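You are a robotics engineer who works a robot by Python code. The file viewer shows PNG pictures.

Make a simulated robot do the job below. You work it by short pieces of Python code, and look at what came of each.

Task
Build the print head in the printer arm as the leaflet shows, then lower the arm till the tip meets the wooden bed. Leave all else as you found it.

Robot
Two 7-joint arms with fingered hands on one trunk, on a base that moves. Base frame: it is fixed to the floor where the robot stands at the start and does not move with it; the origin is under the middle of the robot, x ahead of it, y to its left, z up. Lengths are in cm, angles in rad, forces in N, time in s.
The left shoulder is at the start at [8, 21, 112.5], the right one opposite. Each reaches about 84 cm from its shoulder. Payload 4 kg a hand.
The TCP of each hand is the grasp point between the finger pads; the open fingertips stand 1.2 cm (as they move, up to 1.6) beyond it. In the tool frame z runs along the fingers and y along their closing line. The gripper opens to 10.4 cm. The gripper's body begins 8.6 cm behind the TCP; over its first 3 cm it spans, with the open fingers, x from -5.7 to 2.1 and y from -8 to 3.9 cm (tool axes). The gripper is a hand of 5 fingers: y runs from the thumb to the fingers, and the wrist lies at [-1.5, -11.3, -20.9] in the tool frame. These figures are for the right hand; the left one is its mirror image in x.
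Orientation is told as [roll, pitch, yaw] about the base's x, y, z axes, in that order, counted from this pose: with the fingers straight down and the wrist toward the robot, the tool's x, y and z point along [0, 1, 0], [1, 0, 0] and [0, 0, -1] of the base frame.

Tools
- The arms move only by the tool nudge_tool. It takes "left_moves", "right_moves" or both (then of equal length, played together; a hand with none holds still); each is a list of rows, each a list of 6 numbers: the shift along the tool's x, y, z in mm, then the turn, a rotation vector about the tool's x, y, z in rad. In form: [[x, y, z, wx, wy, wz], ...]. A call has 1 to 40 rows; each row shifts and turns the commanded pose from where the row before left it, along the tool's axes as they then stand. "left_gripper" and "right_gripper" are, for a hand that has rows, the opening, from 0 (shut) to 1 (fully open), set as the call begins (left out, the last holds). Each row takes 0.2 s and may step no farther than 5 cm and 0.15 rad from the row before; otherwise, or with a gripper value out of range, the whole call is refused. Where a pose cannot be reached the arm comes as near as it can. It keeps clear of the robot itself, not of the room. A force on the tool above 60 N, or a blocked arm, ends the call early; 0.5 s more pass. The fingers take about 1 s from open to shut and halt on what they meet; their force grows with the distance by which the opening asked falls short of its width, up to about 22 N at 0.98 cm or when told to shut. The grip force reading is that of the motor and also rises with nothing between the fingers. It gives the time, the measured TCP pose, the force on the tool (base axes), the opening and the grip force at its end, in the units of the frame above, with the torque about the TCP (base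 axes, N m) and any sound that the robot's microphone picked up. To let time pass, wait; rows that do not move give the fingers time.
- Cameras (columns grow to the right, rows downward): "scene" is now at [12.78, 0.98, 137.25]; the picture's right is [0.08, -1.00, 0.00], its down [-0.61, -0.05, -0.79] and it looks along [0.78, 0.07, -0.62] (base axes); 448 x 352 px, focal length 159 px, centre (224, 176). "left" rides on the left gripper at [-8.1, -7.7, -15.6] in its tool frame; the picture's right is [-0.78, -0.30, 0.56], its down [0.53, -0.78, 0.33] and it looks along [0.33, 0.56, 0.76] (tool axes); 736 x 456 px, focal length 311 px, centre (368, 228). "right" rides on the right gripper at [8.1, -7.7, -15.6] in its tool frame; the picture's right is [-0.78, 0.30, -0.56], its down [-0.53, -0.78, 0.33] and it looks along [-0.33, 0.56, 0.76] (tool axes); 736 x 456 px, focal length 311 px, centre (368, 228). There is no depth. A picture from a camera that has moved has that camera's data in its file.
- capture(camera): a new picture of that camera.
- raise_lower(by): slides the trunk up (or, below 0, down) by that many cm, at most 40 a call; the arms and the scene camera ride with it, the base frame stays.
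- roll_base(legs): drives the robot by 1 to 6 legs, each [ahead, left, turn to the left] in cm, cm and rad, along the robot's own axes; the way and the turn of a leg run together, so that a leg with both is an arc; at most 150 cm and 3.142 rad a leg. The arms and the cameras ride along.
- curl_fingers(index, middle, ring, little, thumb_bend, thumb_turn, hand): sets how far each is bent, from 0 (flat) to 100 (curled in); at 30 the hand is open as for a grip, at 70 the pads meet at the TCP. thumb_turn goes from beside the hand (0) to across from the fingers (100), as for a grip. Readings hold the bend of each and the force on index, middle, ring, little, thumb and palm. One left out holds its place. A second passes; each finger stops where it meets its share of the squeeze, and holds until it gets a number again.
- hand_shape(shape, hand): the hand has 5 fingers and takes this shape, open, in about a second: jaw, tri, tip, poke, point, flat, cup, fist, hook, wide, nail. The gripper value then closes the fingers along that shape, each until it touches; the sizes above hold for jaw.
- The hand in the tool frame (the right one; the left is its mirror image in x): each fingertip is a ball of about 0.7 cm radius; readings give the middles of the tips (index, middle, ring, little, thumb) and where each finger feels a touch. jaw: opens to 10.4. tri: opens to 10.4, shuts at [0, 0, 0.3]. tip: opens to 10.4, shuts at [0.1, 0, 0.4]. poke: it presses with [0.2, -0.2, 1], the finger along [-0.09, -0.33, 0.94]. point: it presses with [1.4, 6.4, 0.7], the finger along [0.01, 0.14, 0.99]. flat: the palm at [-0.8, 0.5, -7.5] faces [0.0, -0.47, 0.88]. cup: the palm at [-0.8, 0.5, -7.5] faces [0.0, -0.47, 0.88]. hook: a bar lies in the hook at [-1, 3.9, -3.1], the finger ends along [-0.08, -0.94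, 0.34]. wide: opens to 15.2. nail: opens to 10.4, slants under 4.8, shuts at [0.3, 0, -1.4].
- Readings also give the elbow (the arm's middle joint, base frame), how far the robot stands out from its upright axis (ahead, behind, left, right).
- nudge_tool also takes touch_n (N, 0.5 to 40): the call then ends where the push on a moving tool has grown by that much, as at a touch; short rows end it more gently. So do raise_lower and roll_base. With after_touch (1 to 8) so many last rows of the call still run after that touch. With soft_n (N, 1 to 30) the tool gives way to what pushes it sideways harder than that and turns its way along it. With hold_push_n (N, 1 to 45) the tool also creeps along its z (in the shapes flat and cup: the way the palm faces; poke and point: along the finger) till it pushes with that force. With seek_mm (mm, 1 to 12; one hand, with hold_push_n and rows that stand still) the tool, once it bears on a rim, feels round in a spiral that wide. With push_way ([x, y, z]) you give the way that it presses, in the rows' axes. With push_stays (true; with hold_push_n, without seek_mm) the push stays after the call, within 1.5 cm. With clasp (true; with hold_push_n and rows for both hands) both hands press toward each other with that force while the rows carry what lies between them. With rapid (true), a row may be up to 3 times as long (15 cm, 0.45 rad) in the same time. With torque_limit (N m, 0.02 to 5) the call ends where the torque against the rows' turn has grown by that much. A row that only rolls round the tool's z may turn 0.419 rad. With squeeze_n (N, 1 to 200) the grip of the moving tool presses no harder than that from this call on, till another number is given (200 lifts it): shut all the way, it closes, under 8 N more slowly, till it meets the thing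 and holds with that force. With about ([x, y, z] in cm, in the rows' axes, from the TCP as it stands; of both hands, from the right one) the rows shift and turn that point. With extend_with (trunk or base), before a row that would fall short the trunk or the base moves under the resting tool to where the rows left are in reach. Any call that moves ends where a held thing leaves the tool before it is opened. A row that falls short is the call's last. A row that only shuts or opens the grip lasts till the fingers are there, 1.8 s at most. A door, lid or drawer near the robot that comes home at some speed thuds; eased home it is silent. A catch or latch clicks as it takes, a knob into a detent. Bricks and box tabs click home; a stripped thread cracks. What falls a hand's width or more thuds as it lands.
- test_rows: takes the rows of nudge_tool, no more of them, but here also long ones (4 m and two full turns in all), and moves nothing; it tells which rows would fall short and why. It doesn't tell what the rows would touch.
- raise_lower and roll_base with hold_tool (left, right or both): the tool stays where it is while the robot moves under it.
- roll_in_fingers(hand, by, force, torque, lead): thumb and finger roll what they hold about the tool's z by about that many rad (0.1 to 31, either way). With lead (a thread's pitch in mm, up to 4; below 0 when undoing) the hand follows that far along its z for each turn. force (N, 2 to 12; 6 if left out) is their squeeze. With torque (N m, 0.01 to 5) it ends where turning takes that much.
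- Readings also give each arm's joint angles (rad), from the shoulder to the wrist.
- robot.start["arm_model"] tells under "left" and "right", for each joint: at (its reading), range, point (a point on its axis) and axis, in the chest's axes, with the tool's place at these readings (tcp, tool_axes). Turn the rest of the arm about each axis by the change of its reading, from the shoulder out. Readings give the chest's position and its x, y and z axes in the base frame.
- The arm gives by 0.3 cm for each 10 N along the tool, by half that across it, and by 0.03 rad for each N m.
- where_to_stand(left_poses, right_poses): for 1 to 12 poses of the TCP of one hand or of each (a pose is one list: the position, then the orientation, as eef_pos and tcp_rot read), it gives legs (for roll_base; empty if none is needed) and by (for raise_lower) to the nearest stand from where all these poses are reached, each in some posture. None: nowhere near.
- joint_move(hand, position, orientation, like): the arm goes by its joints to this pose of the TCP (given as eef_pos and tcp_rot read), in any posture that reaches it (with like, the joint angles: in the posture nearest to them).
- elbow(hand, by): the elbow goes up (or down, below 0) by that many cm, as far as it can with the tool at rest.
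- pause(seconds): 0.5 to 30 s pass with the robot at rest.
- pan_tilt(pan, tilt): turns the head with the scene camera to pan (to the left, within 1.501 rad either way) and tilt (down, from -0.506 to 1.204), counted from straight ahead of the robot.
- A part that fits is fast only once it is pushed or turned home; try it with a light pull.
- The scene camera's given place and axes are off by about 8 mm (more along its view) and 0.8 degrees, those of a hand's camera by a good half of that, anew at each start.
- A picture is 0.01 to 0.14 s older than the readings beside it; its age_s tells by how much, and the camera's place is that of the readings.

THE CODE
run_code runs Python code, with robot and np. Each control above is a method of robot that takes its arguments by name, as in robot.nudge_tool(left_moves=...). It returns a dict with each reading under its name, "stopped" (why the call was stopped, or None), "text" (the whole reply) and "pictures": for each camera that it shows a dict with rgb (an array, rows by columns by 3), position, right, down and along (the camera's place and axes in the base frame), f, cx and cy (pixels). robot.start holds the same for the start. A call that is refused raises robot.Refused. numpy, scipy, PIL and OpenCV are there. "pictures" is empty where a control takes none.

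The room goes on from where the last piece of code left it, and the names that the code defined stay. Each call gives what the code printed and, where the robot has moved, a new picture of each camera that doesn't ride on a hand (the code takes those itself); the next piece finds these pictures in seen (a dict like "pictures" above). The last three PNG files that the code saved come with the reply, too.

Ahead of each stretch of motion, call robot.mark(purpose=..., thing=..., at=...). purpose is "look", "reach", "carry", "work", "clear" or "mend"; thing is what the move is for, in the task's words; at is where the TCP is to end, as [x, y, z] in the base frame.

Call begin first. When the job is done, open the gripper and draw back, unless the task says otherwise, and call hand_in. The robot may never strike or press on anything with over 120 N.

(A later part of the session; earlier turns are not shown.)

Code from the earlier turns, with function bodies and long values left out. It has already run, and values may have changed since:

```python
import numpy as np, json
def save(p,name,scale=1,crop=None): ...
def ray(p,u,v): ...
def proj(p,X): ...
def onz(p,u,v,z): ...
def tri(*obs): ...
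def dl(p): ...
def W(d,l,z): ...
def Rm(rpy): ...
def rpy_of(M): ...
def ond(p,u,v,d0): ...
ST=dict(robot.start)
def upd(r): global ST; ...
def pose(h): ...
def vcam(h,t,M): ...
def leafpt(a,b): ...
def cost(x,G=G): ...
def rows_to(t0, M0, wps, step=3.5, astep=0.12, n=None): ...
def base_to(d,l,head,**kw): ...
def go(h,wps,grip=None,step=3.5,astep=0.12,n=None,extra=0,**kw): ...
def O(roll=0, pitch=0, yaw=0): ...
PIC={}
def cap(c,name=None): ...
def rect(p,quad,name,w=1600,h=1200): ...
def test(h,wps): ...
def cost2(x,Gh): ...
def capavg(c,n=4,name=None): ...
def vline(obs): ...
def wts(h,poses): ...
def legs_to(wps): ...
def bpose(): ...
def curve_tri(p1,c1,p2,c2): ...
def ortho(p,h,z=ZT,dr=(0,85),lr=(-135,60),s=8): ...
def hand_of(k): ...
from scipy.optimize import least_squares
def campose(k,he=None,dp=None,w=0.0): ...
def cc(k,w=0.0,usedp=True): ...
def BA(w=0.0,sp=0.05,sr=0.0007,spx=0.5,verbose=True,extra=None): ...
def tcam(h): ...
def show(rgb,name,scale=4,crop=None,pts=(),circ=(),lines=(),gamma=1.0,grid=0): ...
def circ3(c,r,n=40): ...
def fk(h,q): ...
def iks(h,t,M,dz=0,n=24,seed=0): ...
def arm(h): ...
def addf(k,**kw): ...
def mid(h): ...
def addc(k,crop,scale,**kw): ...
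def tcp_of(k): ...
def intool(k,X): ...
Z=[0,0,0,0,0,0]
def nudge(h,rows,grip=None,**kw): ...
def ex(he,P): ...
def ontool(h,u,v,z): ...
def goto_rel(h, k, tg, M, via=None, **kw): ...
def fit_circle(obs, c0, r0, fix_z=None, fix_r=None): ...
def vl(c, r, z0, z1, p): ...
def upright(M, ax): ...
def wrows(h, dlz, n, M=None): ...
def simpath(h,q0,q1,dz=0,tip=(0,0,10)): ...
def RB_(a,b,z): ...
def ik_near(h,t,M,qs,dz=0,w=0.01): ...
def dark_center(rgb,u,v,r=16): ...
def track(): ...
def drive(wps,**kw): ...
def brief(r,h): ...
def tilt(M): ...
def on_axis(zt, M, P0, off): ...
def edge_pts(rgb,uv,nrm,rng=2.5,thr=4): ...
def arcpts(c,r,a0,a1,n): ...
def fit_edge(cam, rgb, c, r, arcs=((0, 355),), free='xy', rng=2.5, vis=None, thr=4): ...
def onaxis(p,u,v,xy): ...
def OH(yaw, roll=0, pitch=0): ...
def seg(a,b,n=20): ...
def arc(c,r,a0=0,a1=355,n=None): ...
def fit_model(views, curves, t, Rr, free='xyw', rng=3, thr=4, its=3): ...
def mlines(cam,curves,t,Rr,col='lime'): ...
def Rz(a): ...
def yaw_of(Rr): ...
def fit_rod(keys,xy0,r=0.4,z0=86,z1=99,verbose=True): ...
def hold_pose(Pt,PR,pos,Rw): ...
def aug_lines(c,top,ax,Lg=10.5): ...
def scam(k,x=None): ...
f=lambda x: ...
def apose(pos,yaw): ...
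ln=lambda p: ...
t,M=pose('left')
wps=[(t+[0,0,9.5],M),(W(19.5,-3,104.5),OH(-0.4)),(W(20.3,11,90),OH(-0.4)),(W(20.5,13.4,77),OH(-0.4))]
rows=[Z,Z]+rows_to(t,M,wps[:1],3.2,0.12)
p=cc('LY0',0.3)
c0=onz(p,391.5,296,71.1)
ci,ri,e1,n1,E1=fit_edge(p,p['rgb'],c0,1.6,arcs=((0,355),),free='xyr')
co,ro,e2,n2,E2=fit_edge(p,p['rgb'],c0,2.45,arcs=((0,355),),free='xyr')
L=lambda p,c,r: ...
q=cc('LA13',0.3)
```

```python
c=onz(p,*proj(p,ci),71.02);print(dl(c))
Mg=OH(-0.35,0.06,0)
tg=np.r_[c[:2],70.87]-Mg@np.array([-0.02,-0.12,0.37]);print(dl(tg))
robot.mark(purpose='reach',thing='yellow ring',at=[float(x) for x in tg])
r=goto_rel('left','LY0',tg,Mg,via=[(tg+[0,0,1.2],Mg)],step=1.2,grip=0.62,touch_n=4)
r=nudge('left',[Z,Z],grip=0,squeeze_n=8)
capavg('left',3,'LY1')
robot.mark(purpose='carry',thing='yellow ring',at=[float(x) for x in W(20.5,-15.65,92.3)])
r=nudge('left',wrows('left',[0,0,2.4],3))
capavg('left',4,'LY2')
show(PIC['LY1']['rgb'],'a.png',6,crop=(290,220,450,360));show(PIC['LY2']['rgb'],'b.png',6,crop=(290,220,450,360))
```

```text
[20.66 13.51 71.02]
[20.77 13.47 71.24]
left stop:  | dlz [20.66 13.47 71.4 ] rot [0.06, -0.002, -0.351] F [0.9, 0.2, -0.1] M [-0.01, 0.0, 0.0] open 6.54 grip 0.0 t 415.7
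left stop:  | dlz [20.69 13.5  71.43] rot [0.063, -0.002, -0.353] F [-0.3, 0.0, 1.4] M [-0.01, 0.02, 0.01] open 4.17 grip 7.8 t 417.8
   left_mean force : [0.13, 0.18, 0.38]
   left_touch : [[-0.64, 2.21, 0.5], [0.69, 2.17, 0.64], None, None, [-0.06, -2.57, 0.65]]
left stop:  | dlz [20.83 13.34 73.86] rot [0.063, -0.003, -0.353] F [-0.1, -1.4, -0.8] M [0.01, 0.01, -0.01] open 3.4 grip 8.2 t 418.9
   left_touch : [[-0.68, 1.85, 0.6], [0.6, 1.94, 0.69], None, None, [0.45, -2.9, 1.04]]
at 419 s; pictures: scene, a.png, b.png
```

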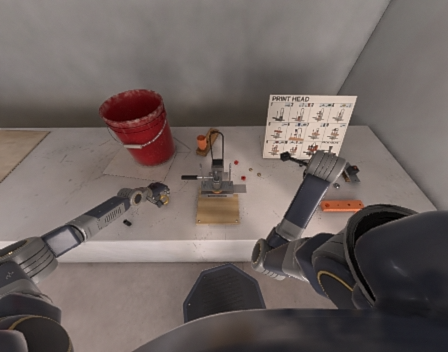

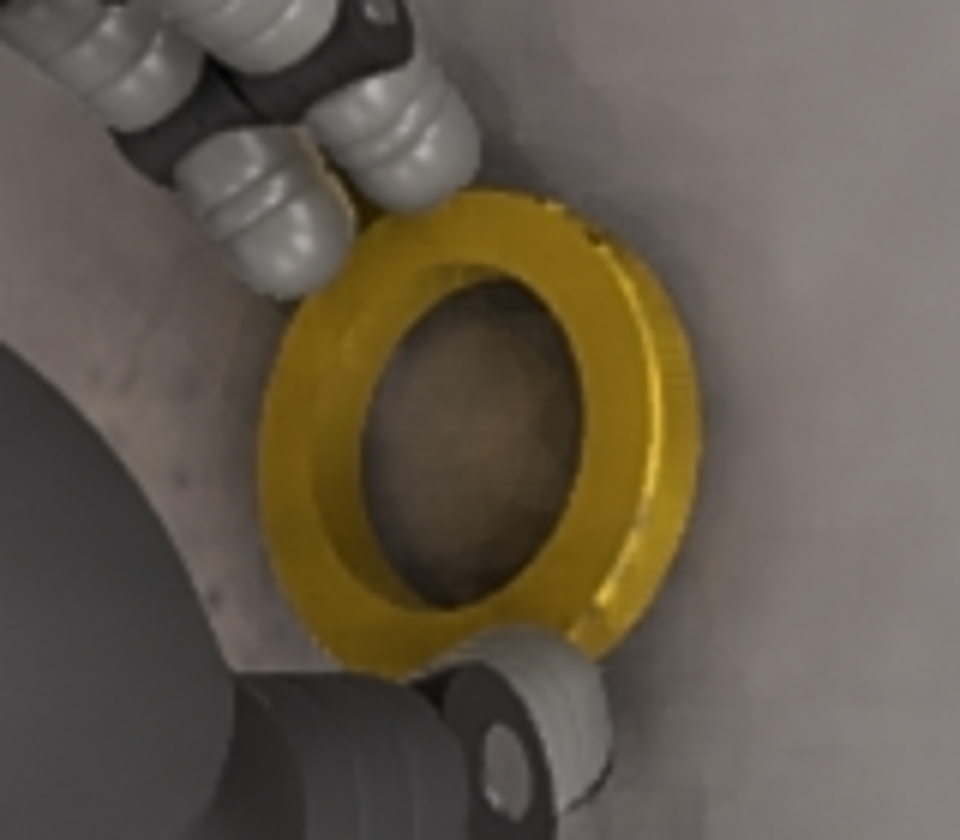

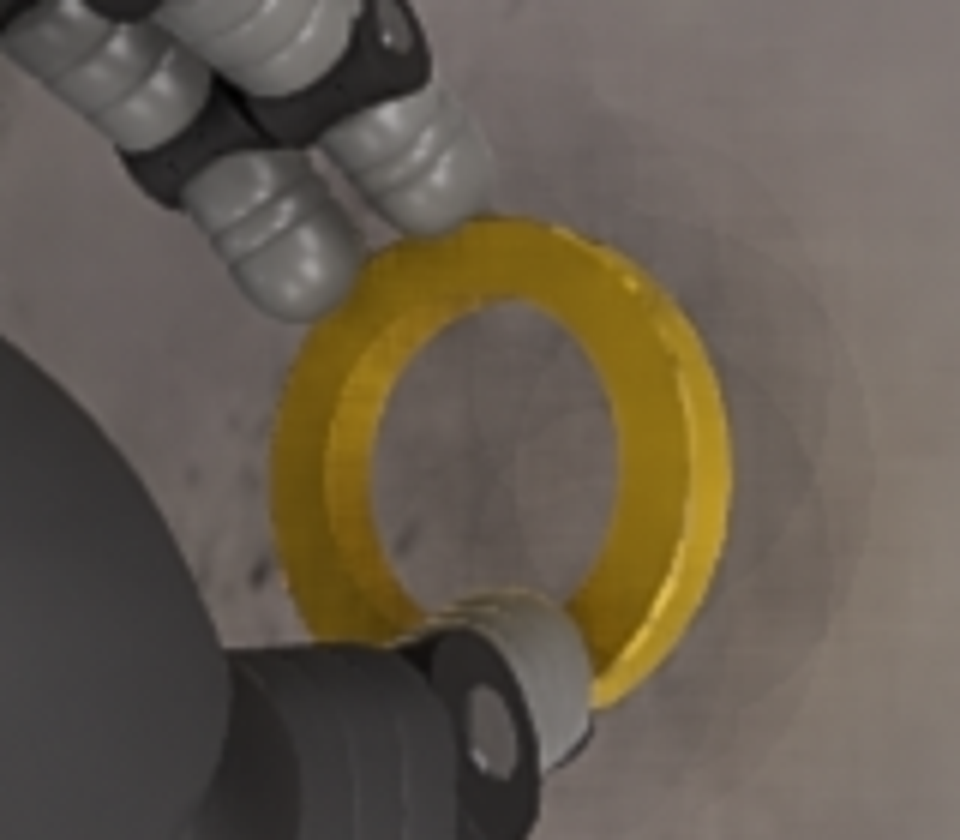

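```python
print(ST['left_fingertips'], ST['left_finger forces'], ST['left_bend'])
capavg('left',4,'LY3')
tc=tcam('left');rgb=PIC['LY3']['rgb']
def circp(c,n,r,N=72):
    n=n/np.linalg.norm(n);a=np.cross(n,[0,1,0]);a/=np.linalg.norm(a);b=np.cross(n,a);an=np.linspace(0,2*np.pi,N)
    return c+r*(np.cos(an)[:,None]*a+np.sin(an)[:,None]*b)
from scipy.spatial import cKDTree
def fitring(cam,sets,c0,n0):
    # sets: (px points, radius, offset along n)
    def f(x):
        n=np.array([x[3],x[4],1.]);n/=np.linalg.norm(n);out=[]
        for U,r,o in sets:
            P=proj(cam,circp(x[:3]+o*n,n,r,1500));out.append(cKDTree(P).query(U)[0])
        return np.concatenate(out)
    s=least_squares(f,np.r_[c0,n0[:2]/n0[2]],diff_step=None,x_scale=[1,1,1,.3,.3],method='lm',ftol=1e-6) 
    n=np.r_[s.x[3:],1];return s.x[:3],n/np.linalg.norm(n),np.abs(s.fun).mean()
cv=lambda L_,crop=(290,220),sc=6:np.array([(crop[0]+u/sc,crop[1]+v/sc) for u,v in L_])
sets=[(cv([(327,450),(345,385),(400,322),(470,295),(560,310),(605,375),(622,470),(610,545),(575,600),(335,530),(365,600)]),1.7,0),
      (cv([(272,460),(285,380),(505,215),(570,232),(650,305),(690,430),(680,545),(635,640),(288,580)]),2.47,0),
      (cv([(370,460),(385,380),(430,322),(378,540),(410,600)]),1.7,0.9),
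      (cv([(731,470),(720,390),(720,555),(680,635),(625,697)]),2.5,0.85)]
cY,nY,e=fitring(tc,sets,np.array([0,-0.2,0.6]),np.array([0,0,1.]));print(cY,nY,e)
show(rgb,'a.png',6,crop=(290,220,450,360),lines=[[tuple(q) for q in proj(tc,circp(cY+o*nY,nY,r))] for U,r,o in sets])
```

```text
[[-0.87, 2.27, 0.33], [0.92, 2.28, 0.45], [2.49, -0.5, -6.49], [3.76, -0.58, -7.09], [0.01, -2.68, 0.4]] [3.3, 3.5, 0.0, 0.0, 7.3, 0.0] [58.0, 58.0, 100.0, 100.0, 55.0, 100.0]
[ 0.09 -0.38  0.68] [0.02 0.13 0.99] 0.7327885400019878
at 419 s; pictures: a.png
```

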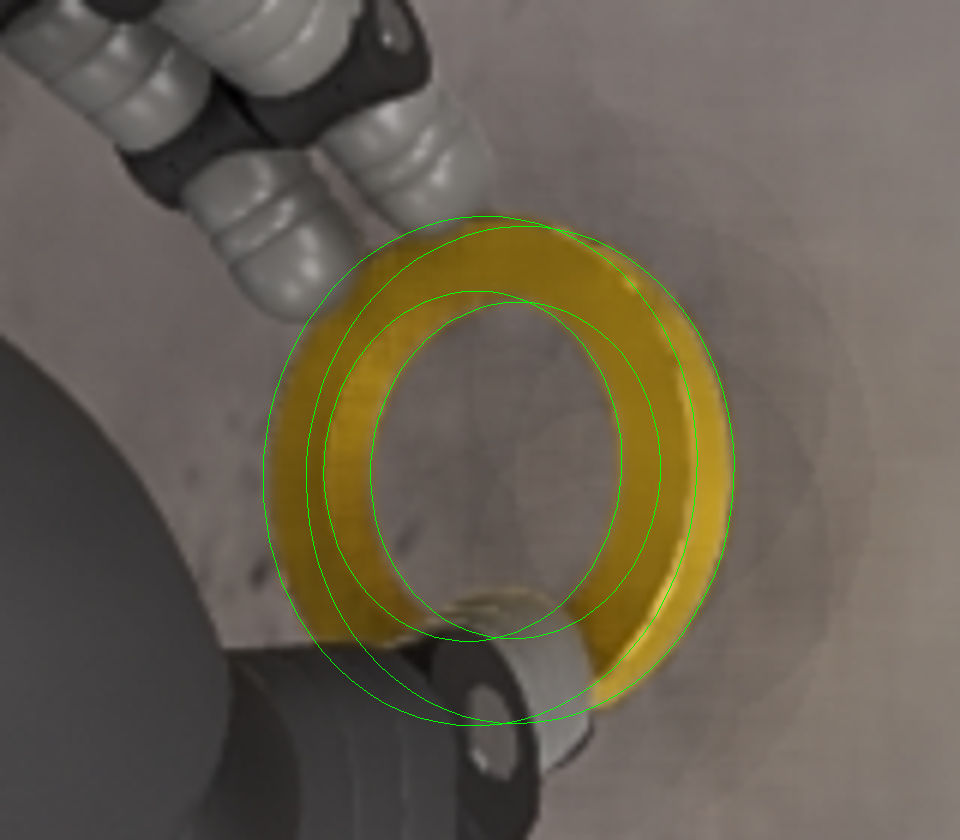

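```python
t,M=pose('left')
robot.mark(purpose='mend',thing='yellow ring',at=[float(t[0]),float(t[1]),71.2])
r=nudge('left',wrows('left',[0,0,-2.1],4),touch_n=2.5)
r=nudge('left',[Z,Z],grip=0.58)
capavg('left',3,'LY4');p=cc('LY4',0.3)
show(p['rgb'],'a.png',6,crop=(290,220,450,360))
ci,ri,e1,n1,E1=fit_edge(p,p['rgb'],c,1.7,arcs=((0,355),),free='xy',rng=4)
print(dl(ci),e1,n1,intool('LY4',ci))
show(p['rgb'],'a.png',6,crop=(290,220,450,360),lines=[L(p,ci,1.7),L(p,ci,2.47)])
```

```text
left stop: stopped in row 4 (left hand): the force on the tool changed by as much | dlz [20.85 13.28 71.81] rot [0.063, -0.002, -0.353] F [0.6, -0.5, 0.4] M [0.01, 0.01, 0.03] open 3.21 grip 7.9 t 420.6
   left_touch : [[-0.71, 1.77, 0.62], [0.58, 1.8, 0.65], None, None, [0.35, -2.88, 1.12]]
left stop:  | dlz [20.83 13.28 71.82] rot [0.063, -0.002, -0.353] F [0.2, -0.5, 0.7] M [0.02, 0.05, -0.03] open 6.39 grip 0.1 t 422.3
   left_mean force : [0.11, -0.23, 0.81]
   left_touch : [None, None, None, None, [-0.15, -4.05, 1.03]]
[20.52 13.59 71.02] 0.2905759208399842 21 [ 0.06 -0.42  0.85]
at 423 s; pictures: scene, a.png
```

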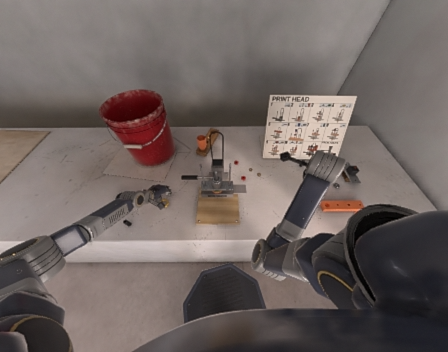

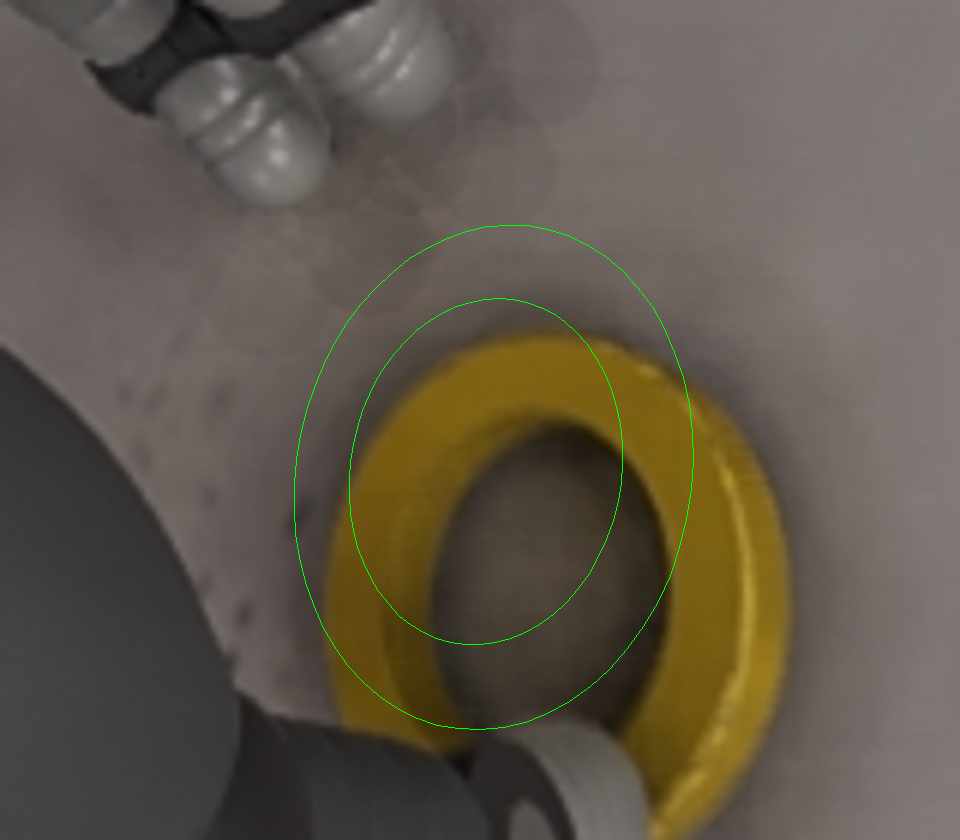

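```python
c0=onz(p,290+530/6,220+590/6,71.02)
vis=lambda u,v: v<220+700/6
ci,ri,e1,n1,E1=fit_edge(p,p['rgb'],c0,1.7,arcs=((0,355),),free='xy',rng=3,vis=vis)
co,ro,e2,n2,E2=fit_edge(p,p['rgb'],ci,2.46,arcs=((0,355),),free='xy',rng=2,vis=vis)
print(dl(ci),e1,n1,dl(co),e2,n2,intool('LY4',ci))
show(p['rgb'],'a.png',6,crop=(290,240,450,380),lines=[L(p,ci,1.7),L(p,co,2.47)])
print(ST['left_fingertips'])
```

```text
[19.28 14.07 71.02] 0.1368141582325322 44 [19.29 14.09 71.02] 0.1320360352078879 36 [ 0.09 -1.74  0.85]
[[-0.9, 3.66, 0.42], [0.99, 3.74, 0.34], [2.49, -0.68, -5.59], [3.74, -0.79, -6.28], [0.03, -4.07, 0.27]]
at 423 s; pictures: a.png
```

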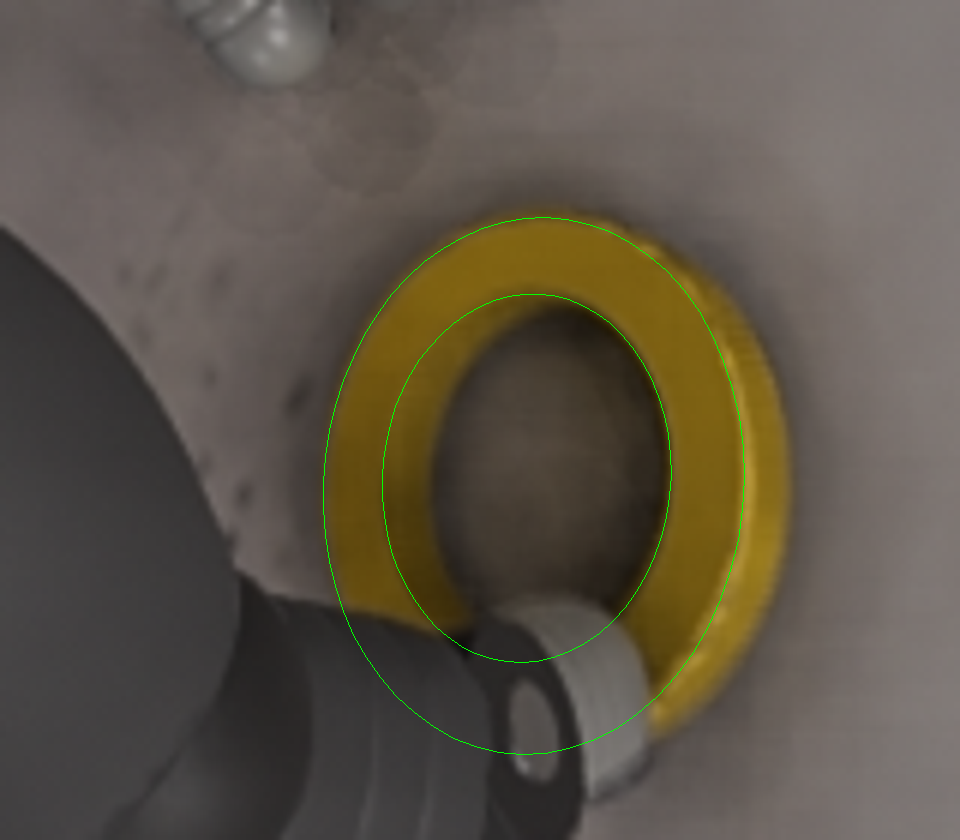

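```python
t,M=tcp_of('LY4')
tg=np.r_[ci[:2],70.6]-Mg@np.array([-0.02,-0.15,0.37]);print(dl(tg))
robot.mark(purpose='mend',thing='yellow ring',at=[float(tg[0]),float(tg[1]),71.2])
rows=rows_to(t,M,[(t+[0,0,0.6],Mg),(np.r_[tg[:2],72.3],Mg)],0.9,0.1)+rows_to(np.r_[tg[:2],72.3],Mg,[(tg,Mg)],0.27,0.1)
r=nudge('left',rows,touch_n=2.5)
capavg('left',3,'LY5');p=cc('LY5',0.3)
show(p['rgb'],'a.png',6,crop=(290,220,450,380),lines=[L(p,ci,1.7),L(p,ci,2.47)])
```

```text
[19.42 14.02 70.97]
left stop: stopped in row 8 (left hand): the force on the tool changed by as much | dlz [19.41 14.   71.38] rot [0.058, 0.005, -0.35] F [0.0, 1.2, -0.5] M [0.0, -0.01, 0.02] open 6.1 grip 0.0 t 425.0
at 425 s; pictures: scene, a.png
```

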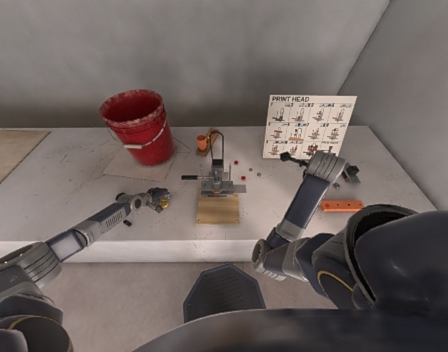

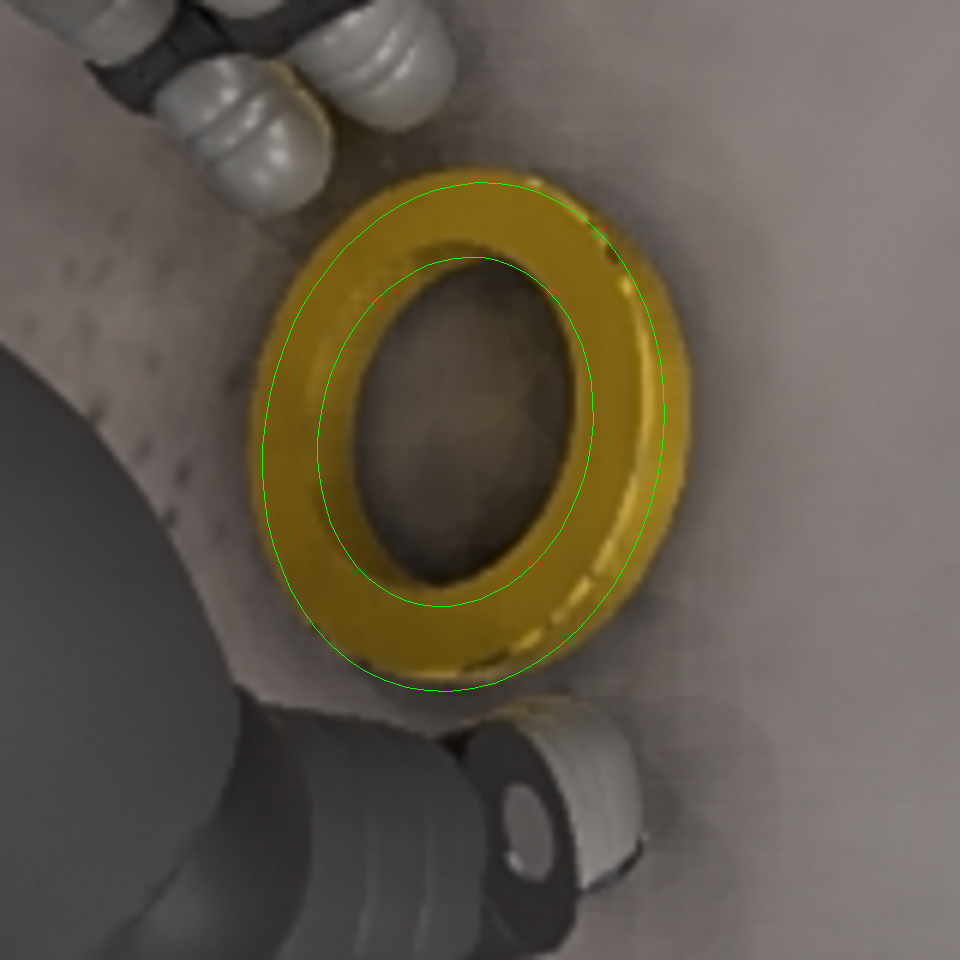

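```python
r=nudge('left',[[0,0.5,0,0,0,0],Z],hold_push_n=5)
r=nudge('left',[Z,Z,Z],grip=0,squeeze_n=6,hold_push_n=5)
print(ST['left_fingertips'], ST['left_finger forces'])
capavg('left',3,'LY6');p=cc('LY6',0.3)
show(p['rgb'],'a.png',6,crop=(290,220,450,380))
```

```text
left stop:  | dlz [19.52 14.06 71.32] rot [0.058, -0.001, -0.35] F [-0.6, 0.4, 5.0] M [-0.08, -0.19, 0.01] open 6.04 grip 0.1 t 425.7
   left_touch : [[-1.27, 3.91, 1.1], None, None, None, None]
left stop:  | dlz [19.57 13.96 71.24] rot [0.054, -0.006, -0.348] F [2.9, -0.3, 5.0] M [-0.02, -0.22, 0.06] open 4.89 grip 0.0 t 426.8
   left_mean force : [2.08, 0.24, 4.8]
   left_touch : [[-1.4, 3.49, 1.27], None, None, None, [-0.21, -2.84, 0.71]]
[[-0.9, 3.27, 0.41], [0.94, 2.93, 0.44], [2.51, -0.68, -5.45], [3.69, -0.76, -6.2], [0.0, -3.28, 0.3]] [5.0, 0.3, 0.0, 0.0, 0.3, 0.1]
at 427 s; pictures: scene, a.png
```

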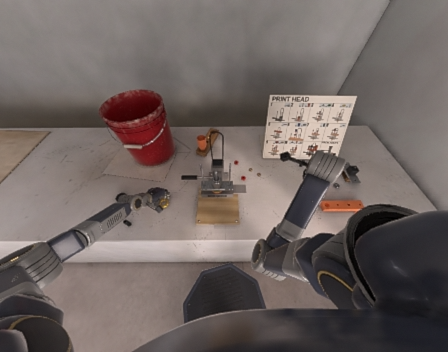

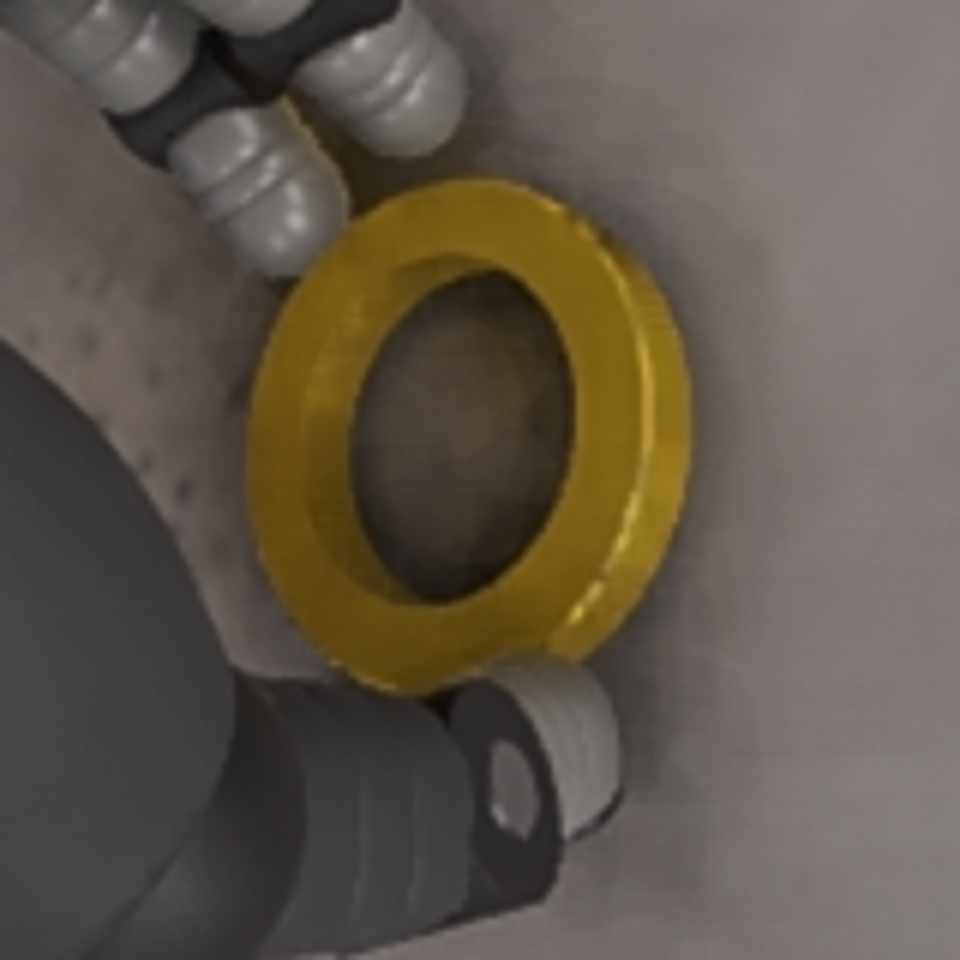

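```python
r=nudge('left',[[0,0,0,-0.018,-0.005,0],[0,0,0,-0.018,-0.005,0],Z],grip=0.5,hold_push_n=5,about=[-0.9,3.3,1.1])
print(ST['left_fingertips'], ST['left_finger forces'])
r=nudge('left',[Z]*5,grip=0,squeeze_n=8,hold_push_n=4)
print(ST['left_fingertips'], ST['left_finger forces'])
capavg('left',3,'LY7');p=cc('LY7',0.3)
show(p['rgb'],'a.png',6,crop=(290,220,450,380))
```

```text
left stop:  | dlz [19.5  14.01 71.32] rot [0.049, -0.029, -0.354] F [0.7, -0.1, 7.1] M [-0.08, 0.25, 0.01] open 5.17 grip 0.0 t 427.8
   left_touch : [None, None, None, None, [-0.45, -3.73, 1.19]]
[[-0.87, 3.25, 0.35], [0.91, 3.32, 0.44], [2.51, -0.68, -5.45], [3.69, -0.76, -6.2], [0.0, -3.28, 0.3]] [0.0, 0.0, 0.0, 0.0, 7.2, 0.0]
left stop:  | dlz [19.33 14.15 71.36] rot [0.051, -0.03, -0.356] F [-0.5, -0.8, 3.3] M [0.01, 0.03, -0.02] open 4.32 grip 8.1 t 429.4
   left_mean force : [-0.86, -0.38, 4.23]
   left_touch : [[-0.69, 2.32, 0.5], [0.65, 2.26, 0.61], None, None, [-0.13, -2.64, 0.51]]
[[-0.89, 2.84, 0.48], [1.02, 2.71, 0.38], [2.5, -0.66, -6.26], [3.67, -0.78, -6.83], [0.03, -3.02, 0.37]] [3.4, 3.5, 0.0, 0.1, 8.1, 0.1]
at 429 s; pictures: scene, a.png
```

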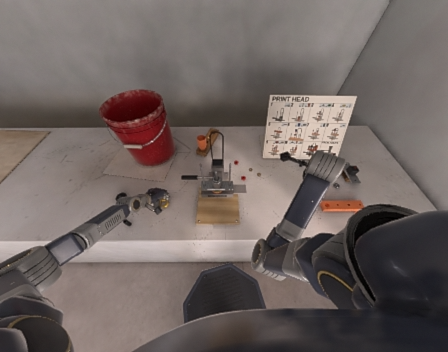

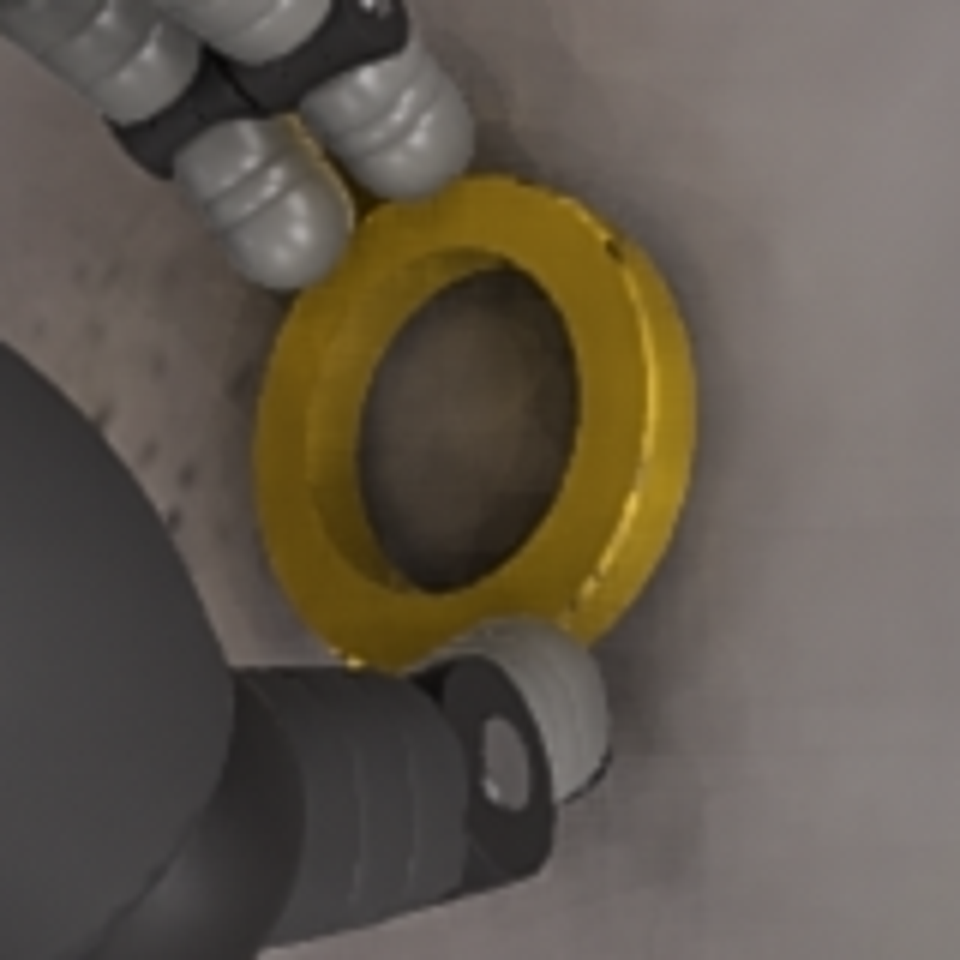

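```python
robot.mark(purpose='carry',thing='yellow ring',at=[float(x) for x in W(20.5,-15.65,92.3)])
r=nudge('left',wrows('left',[0,0,2.4],3),squeeze_n=5)
print(ST['left_fingertips'], ST['left_finger forces'])
capavg('left',4,'LY8')
show(PIC['LY8']['rgb'],'a.png',6,crop=(290,220,450,380))
```

```text
left stop:  | dlz [19.41 13.92 73.67] rot [0.051, -0.032, -0.354] F [0.6, 0.5, -0.5] M [0.02, 0.02, 0.01] open 3.85 grip 4.7 t 430.5
   left_touch : [[-0.65, 2.43, 1.13], [0.35, 2.41, 1.24], None, None, [0.0, -2.28, 0.45]]
[[-0.76, 2.38, 0.34], [0.81, 2.71, 0.44], [2.51, -0.49, -6.53], [3.69, -0.54, -7.08], [-0.15, -2.76, 0.31]] [1.4, 4.2, 0.1, 0.0, 5.0, 0.1]
at 430 s; pictures: scene, a.png
```

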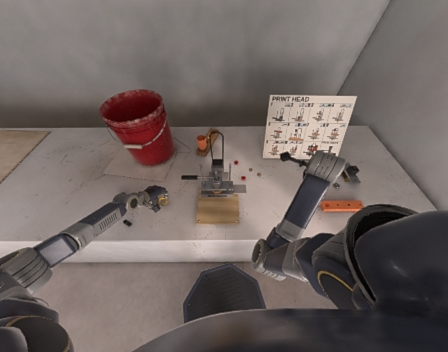

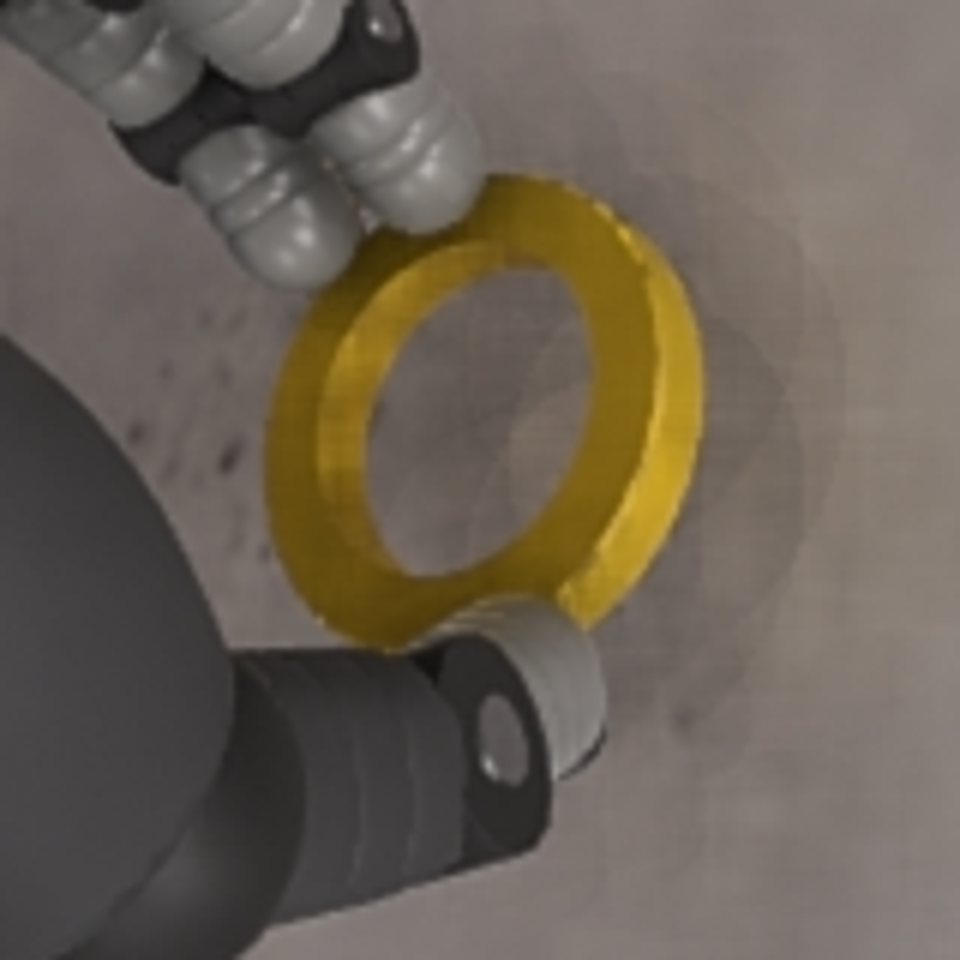

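```python
rgb=PIC['LY8']['rgb']
sets=[(cv([(318,440),(335,350),(390,275),(470,240),(540,250),(585,305),(596,370),(575,470),(510,555),(440,578),(335,530)]),1.7,0),
      (cv([(265,450),(285,355),(520,174),(590,200),(645,280),(660,380),(635,490),(570,595),(290,575),(340,635)]),2.47,0),
      (cv([(365,450),(385,375),(440,298),(520,265),(375,520)]),1.7,0.88),
      (cv([(704,380),(690,290),(690,480),(650,560),(600,618)]),2.5,0.82)]
cY,nY,e=fitring(tc,sets,np.array([0,-0.2,0.6]),np.array([0,-0.1,1.]));print(cY,nY,e)
show(rgb,'a.png',6,crop=(290,220,450,380),lines=[[tuple(q) for q in proj(tc,circp(cY+o*nY,nY,r))] for U,r,o in sets],pts=[tuple(proj(tc,np.array(q)))+('red',) for q in ST['left_fingertips']])
for q in (ST['left_fingertips'][i] for i in (0,1,4)):
    v=np.array(q)-cY;h_=v@nY;print('radial',round(np.linalg.norm(v-h_*nY),2),'above top',round(-h_,2))
print(r['text'])
```

```text
[-0.03  0.21  0.51] [-0.   -0.09  1.  ] 0.5839340563256864
radial 2.27 above top 0.36
radial 2.62 above top 0.29
radial 2.98 above top -0.05
time_s: 430.5
left_eef_pos: [58.45, 36.72, 73.67]
left_tcp_rot: [0.051, -0.032, 0.004]
left_force: [0.6, 0.5, -0.5]
left_moment: [0.02, 0.02, 0.01]
left_opening: 3.85
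left_finger_force: 4.7
left_shape: tri
left_bend: [57.0, 55.0, 100.0, 100.0, 55.0, 100.0]
left_finger forces: [1.4, 4.2, 0.1, 0.0, 5.0, 0.1]
left_fingertips: [[-0.76, 2.38, 0.34], [0.81, 2.71, 0.44], [2.51, -0.49, -6.53], [3.69, -0.54, -7.08], [-0.15, -2.76, 0.31]]
left_touch: [[-0.65, 2.43, 1.13], [0.35, 2.41, 1.24], -, -, [0.0, -2.28, 0.45]]
left_joint angles: [0.806, 0.97, -1.92, 1.045, 1.267, -0.337, -0.243]
left_elbow: [20.39, 35.35, 109.54]
right_eef_pos: [76.25, -25.29, 97.86]
right_tcp_rot: [-0.098, -0.001, -0.242]
right_force: [-0.3, 0.0, -0.5]
right_moment: [0.02, 0.05, 0.0]
right_opening: 5.77
right_finger_force: 0.1
right_shape: tri
right_bend: [48.0, 48.0, 95.0, 96.0, 47.0, 100.0]
right_finger forces: [0.0, 0.0, 0.0, 0.0, 0.0, 0.0]
right_fingertips: [[0.9, 3.56, 0.46], [-0.87, 3.6, 0.37], [-2.56, -0.65, -5.51], [-3.69, -0.8, -6.14], [-0.01, -3.57, 0.29]]
right_joint angles: [-0.278, 0.293, 0.874, 2.171, -0.421, -1.689, -0.035]
right_elbow: [45.47, -17.59, 96.54]
left joints allow a turn about the tool's z of: [0.0, 0.0]
trunk travel left (down, up): [-63.3, 20.7]
robot x, y, heading: [23.61, -11.88, 0.605]
stands out: [62.2, 27.0, 47.1, 47.3]
chest position: [23.5, -11.36, 125.83]
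chest axes: [[0.8246, 0.5657, -0.0023], [-0.5657, 0.8246, -0.0003], [0.0017, 0.0015, 1.0]]
head pan, tilt: [-0.25, 0.949]
at 430 s; pictures: a.png
```

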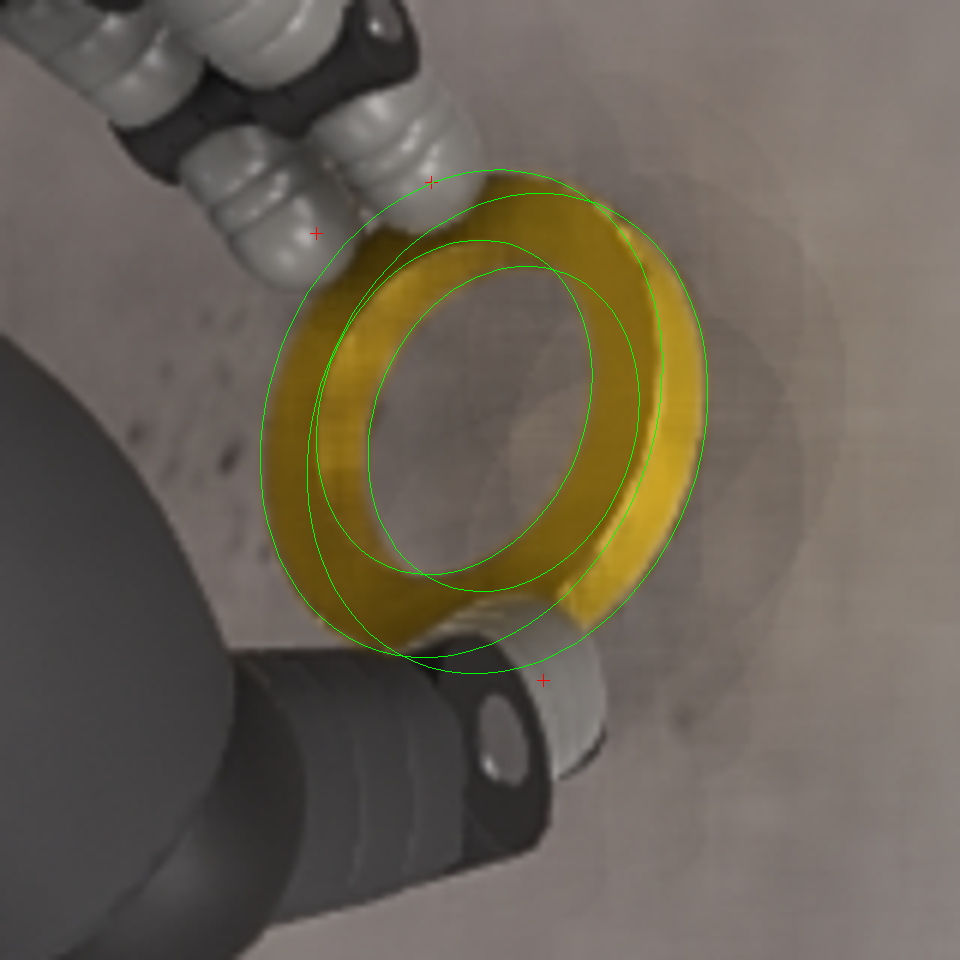

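```python
for i in range(2):
    r=upd(robot.pause(seconds=1.5));print(ST['left_opening'],ST['left_fingertips'], ST['left_finger forces'],ST['left_touch'])
capavg('left',4,'LY9')
show(PIC['LY9']['rgb'],'a.png',6,crop=(290,220,450,380),lines=[[tuple(q) for q in proj(tc,circp(cY+o*nY,nY,r))] for U,r,o in sets])
```

```text
3.74 [[-0.9, 2.37, 0.37], [0.77, 2.65, 0.51], [2.51, -0.49, -6.53], [3.59, -0.59, -7.04], [-0.15, -2.76, 0.31]] [1.2, 3.4, 0.0, 0.1, 4.4, 0.0] [[-0.7, 2.46, 1.06], [0.42, 2.51, 1.2], None, None, [-0.2, -2.21, 0.39]]
3.83 [[-0.9, 2.37, 0.37], [0.91, 2.6, 0.37], [2.5, -0.48, -6.44], [3.59, -0.59, -7.04], [-0.15, -2.76, 0.31]] [1.0, 4.3, 0.1, 0.0, 4.9, 0.0] [[-0.72, 2.59, 1.09], [0.41, 2.43, 1.08], None, None, [-0.17, -2.3, 0.51]]
at 433 s; pictures: scene, a.png
```

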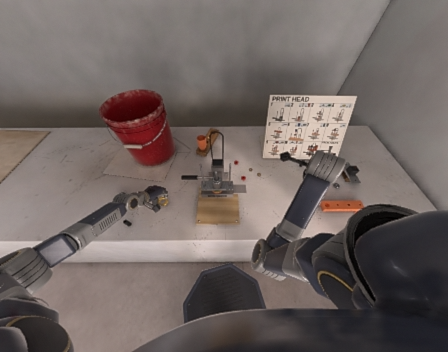

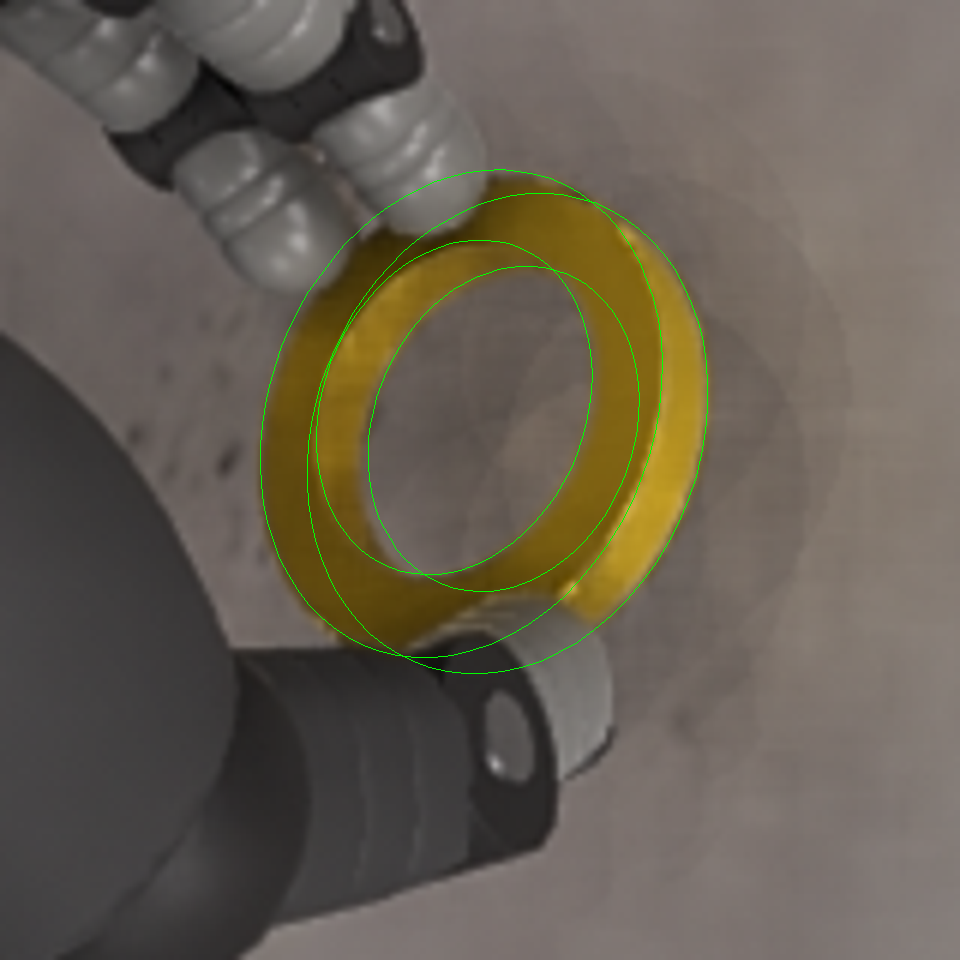

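```python
t,M=pose('left')
robot.mark(purpose='mend',thing='yellow ring',at=[float(t[0]),float(t[1]),71.25])
r=nudge('left',wrows('left',[0,0,-1.4],3),touch_n=2.5)
r=nudge('left',[Z,Z],grip=0.56)
capavg('left',3,'LY10');p=cc('LY10',0.3)
show(p['rgb'],'a.png',6,crop=(290,220,450,380))
```

```text
left stop:  | dlz [19.21 13.94 72.09] rot [0.051, -0.03, -0.356] F [-0.5, 1.2, -1.0] M [-0.03, -0.03, -0.03] open 3.84 grip 4.9 t 434.4
   left_touch : [[-0.87, 2.48, 1.16], [0.38, 2.55, 1.11], None, None, [-0.06, -2.31, 0.46]]
left stop:  | dlz [19.22 13.96 72.14] rot [0.051, -0.032, -0.356] F [0.6, 1.0, 0.3] M [-0.03, 0.02, 0.01] open 5.8 grip 0.0 t 436.0
   left_mean force : [-0.18, 0.29, 0.32]
at 436 s; pictures: scene, a.png
```

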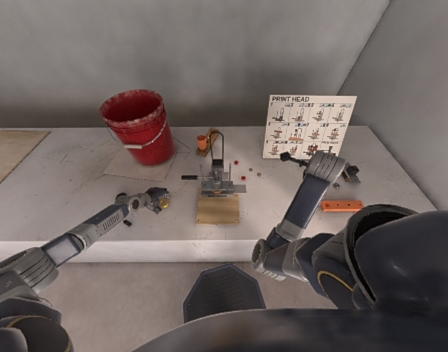

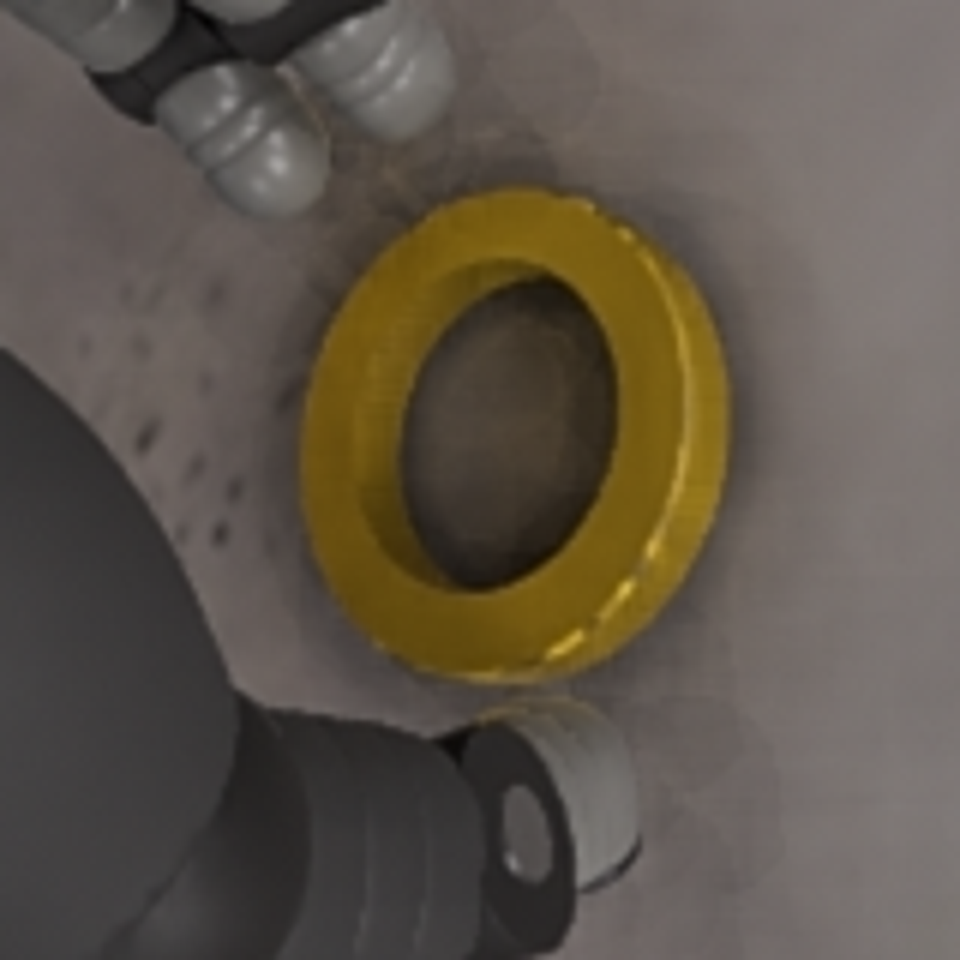

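```python
c0=onz(p,290+487/6,220+425/6,71.02)
ci,ri,e1,n1,E1=fit_edge(p,p['rgb'],c0,1.7,arcs=((0,355),),free='xy',rng=3)
co,ro,e2,n2,E2=fit_edge(p,p['rgb'],ci,2.46,arcs=((0,355),),free='xy',rng=2)
print(dl(ci),e1,n1,dl(co),e2,n2,intool('LY10',ci))
show(p['rgb'],'b.png',8,crop=(330,240,430,345),lines=[L(p,ci,1.7),L(p,co,2.47),(L(p,ci-[0,0,0.9],1.7),'cyan'),(L(p,ci-[0,0,0.9],2.5),'cyan')])
t,M=tcp_of('LY10');Mg=OH(-0.355,0.015,-0.012)
tg=np.r_[ci[:2],71.02]-Mg@np.array([0,-0.1,0.37]);print(dl(tg),dl(t))
rows=rows_to(t,M,[(np.r_[tg[:2],71.9],Mg),(tg,Mg)],0.5,0.1)+[Z,Z]
r=nudge('left',rows,hold_push_n=5)
print(ST['left_fingertips'], ST['left_finger forces'])
capavg('left',3,'LY11');show(PIC['LY11']['rgb'],'a.png',6,crop=(290,220,450,380))
```

```text
[19.47 14.06 71.02] 0.13015744655803696 66 [19.47 14.06 71.02] 0.3667416875486632 64 [0.02 0.12 1.1 ]
[19.56 14.02 71.39] [19.29 14.04 72.11]
left stop:  | dlz [19.52 14.01 71.18] rot [0.007, -0.009, -0.352] F [0.5, -1.7, 7.9] M [-0.01, 0.16, 0.03] open 5.86 grip 0.0 t 437.4
   left_mean force : [-0.39, -0.38, 7.9]
   left_touch : [None, [1.02, 3.63, 1.21], None, None, [-0.4, -4.25, 1.05]]
[[-0.86, 3.54, 0.38], [0.88, 3.5, 0.34], [2.5, -0.75, -5.58], [3.58, -0.72, -6.28], [0.0, -3.82, 0.29]] [0.0, 1.7, 0.0, 0.1, 5.6, 0.0]
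at 437 s; pictures: scene, b.png, a.png
```

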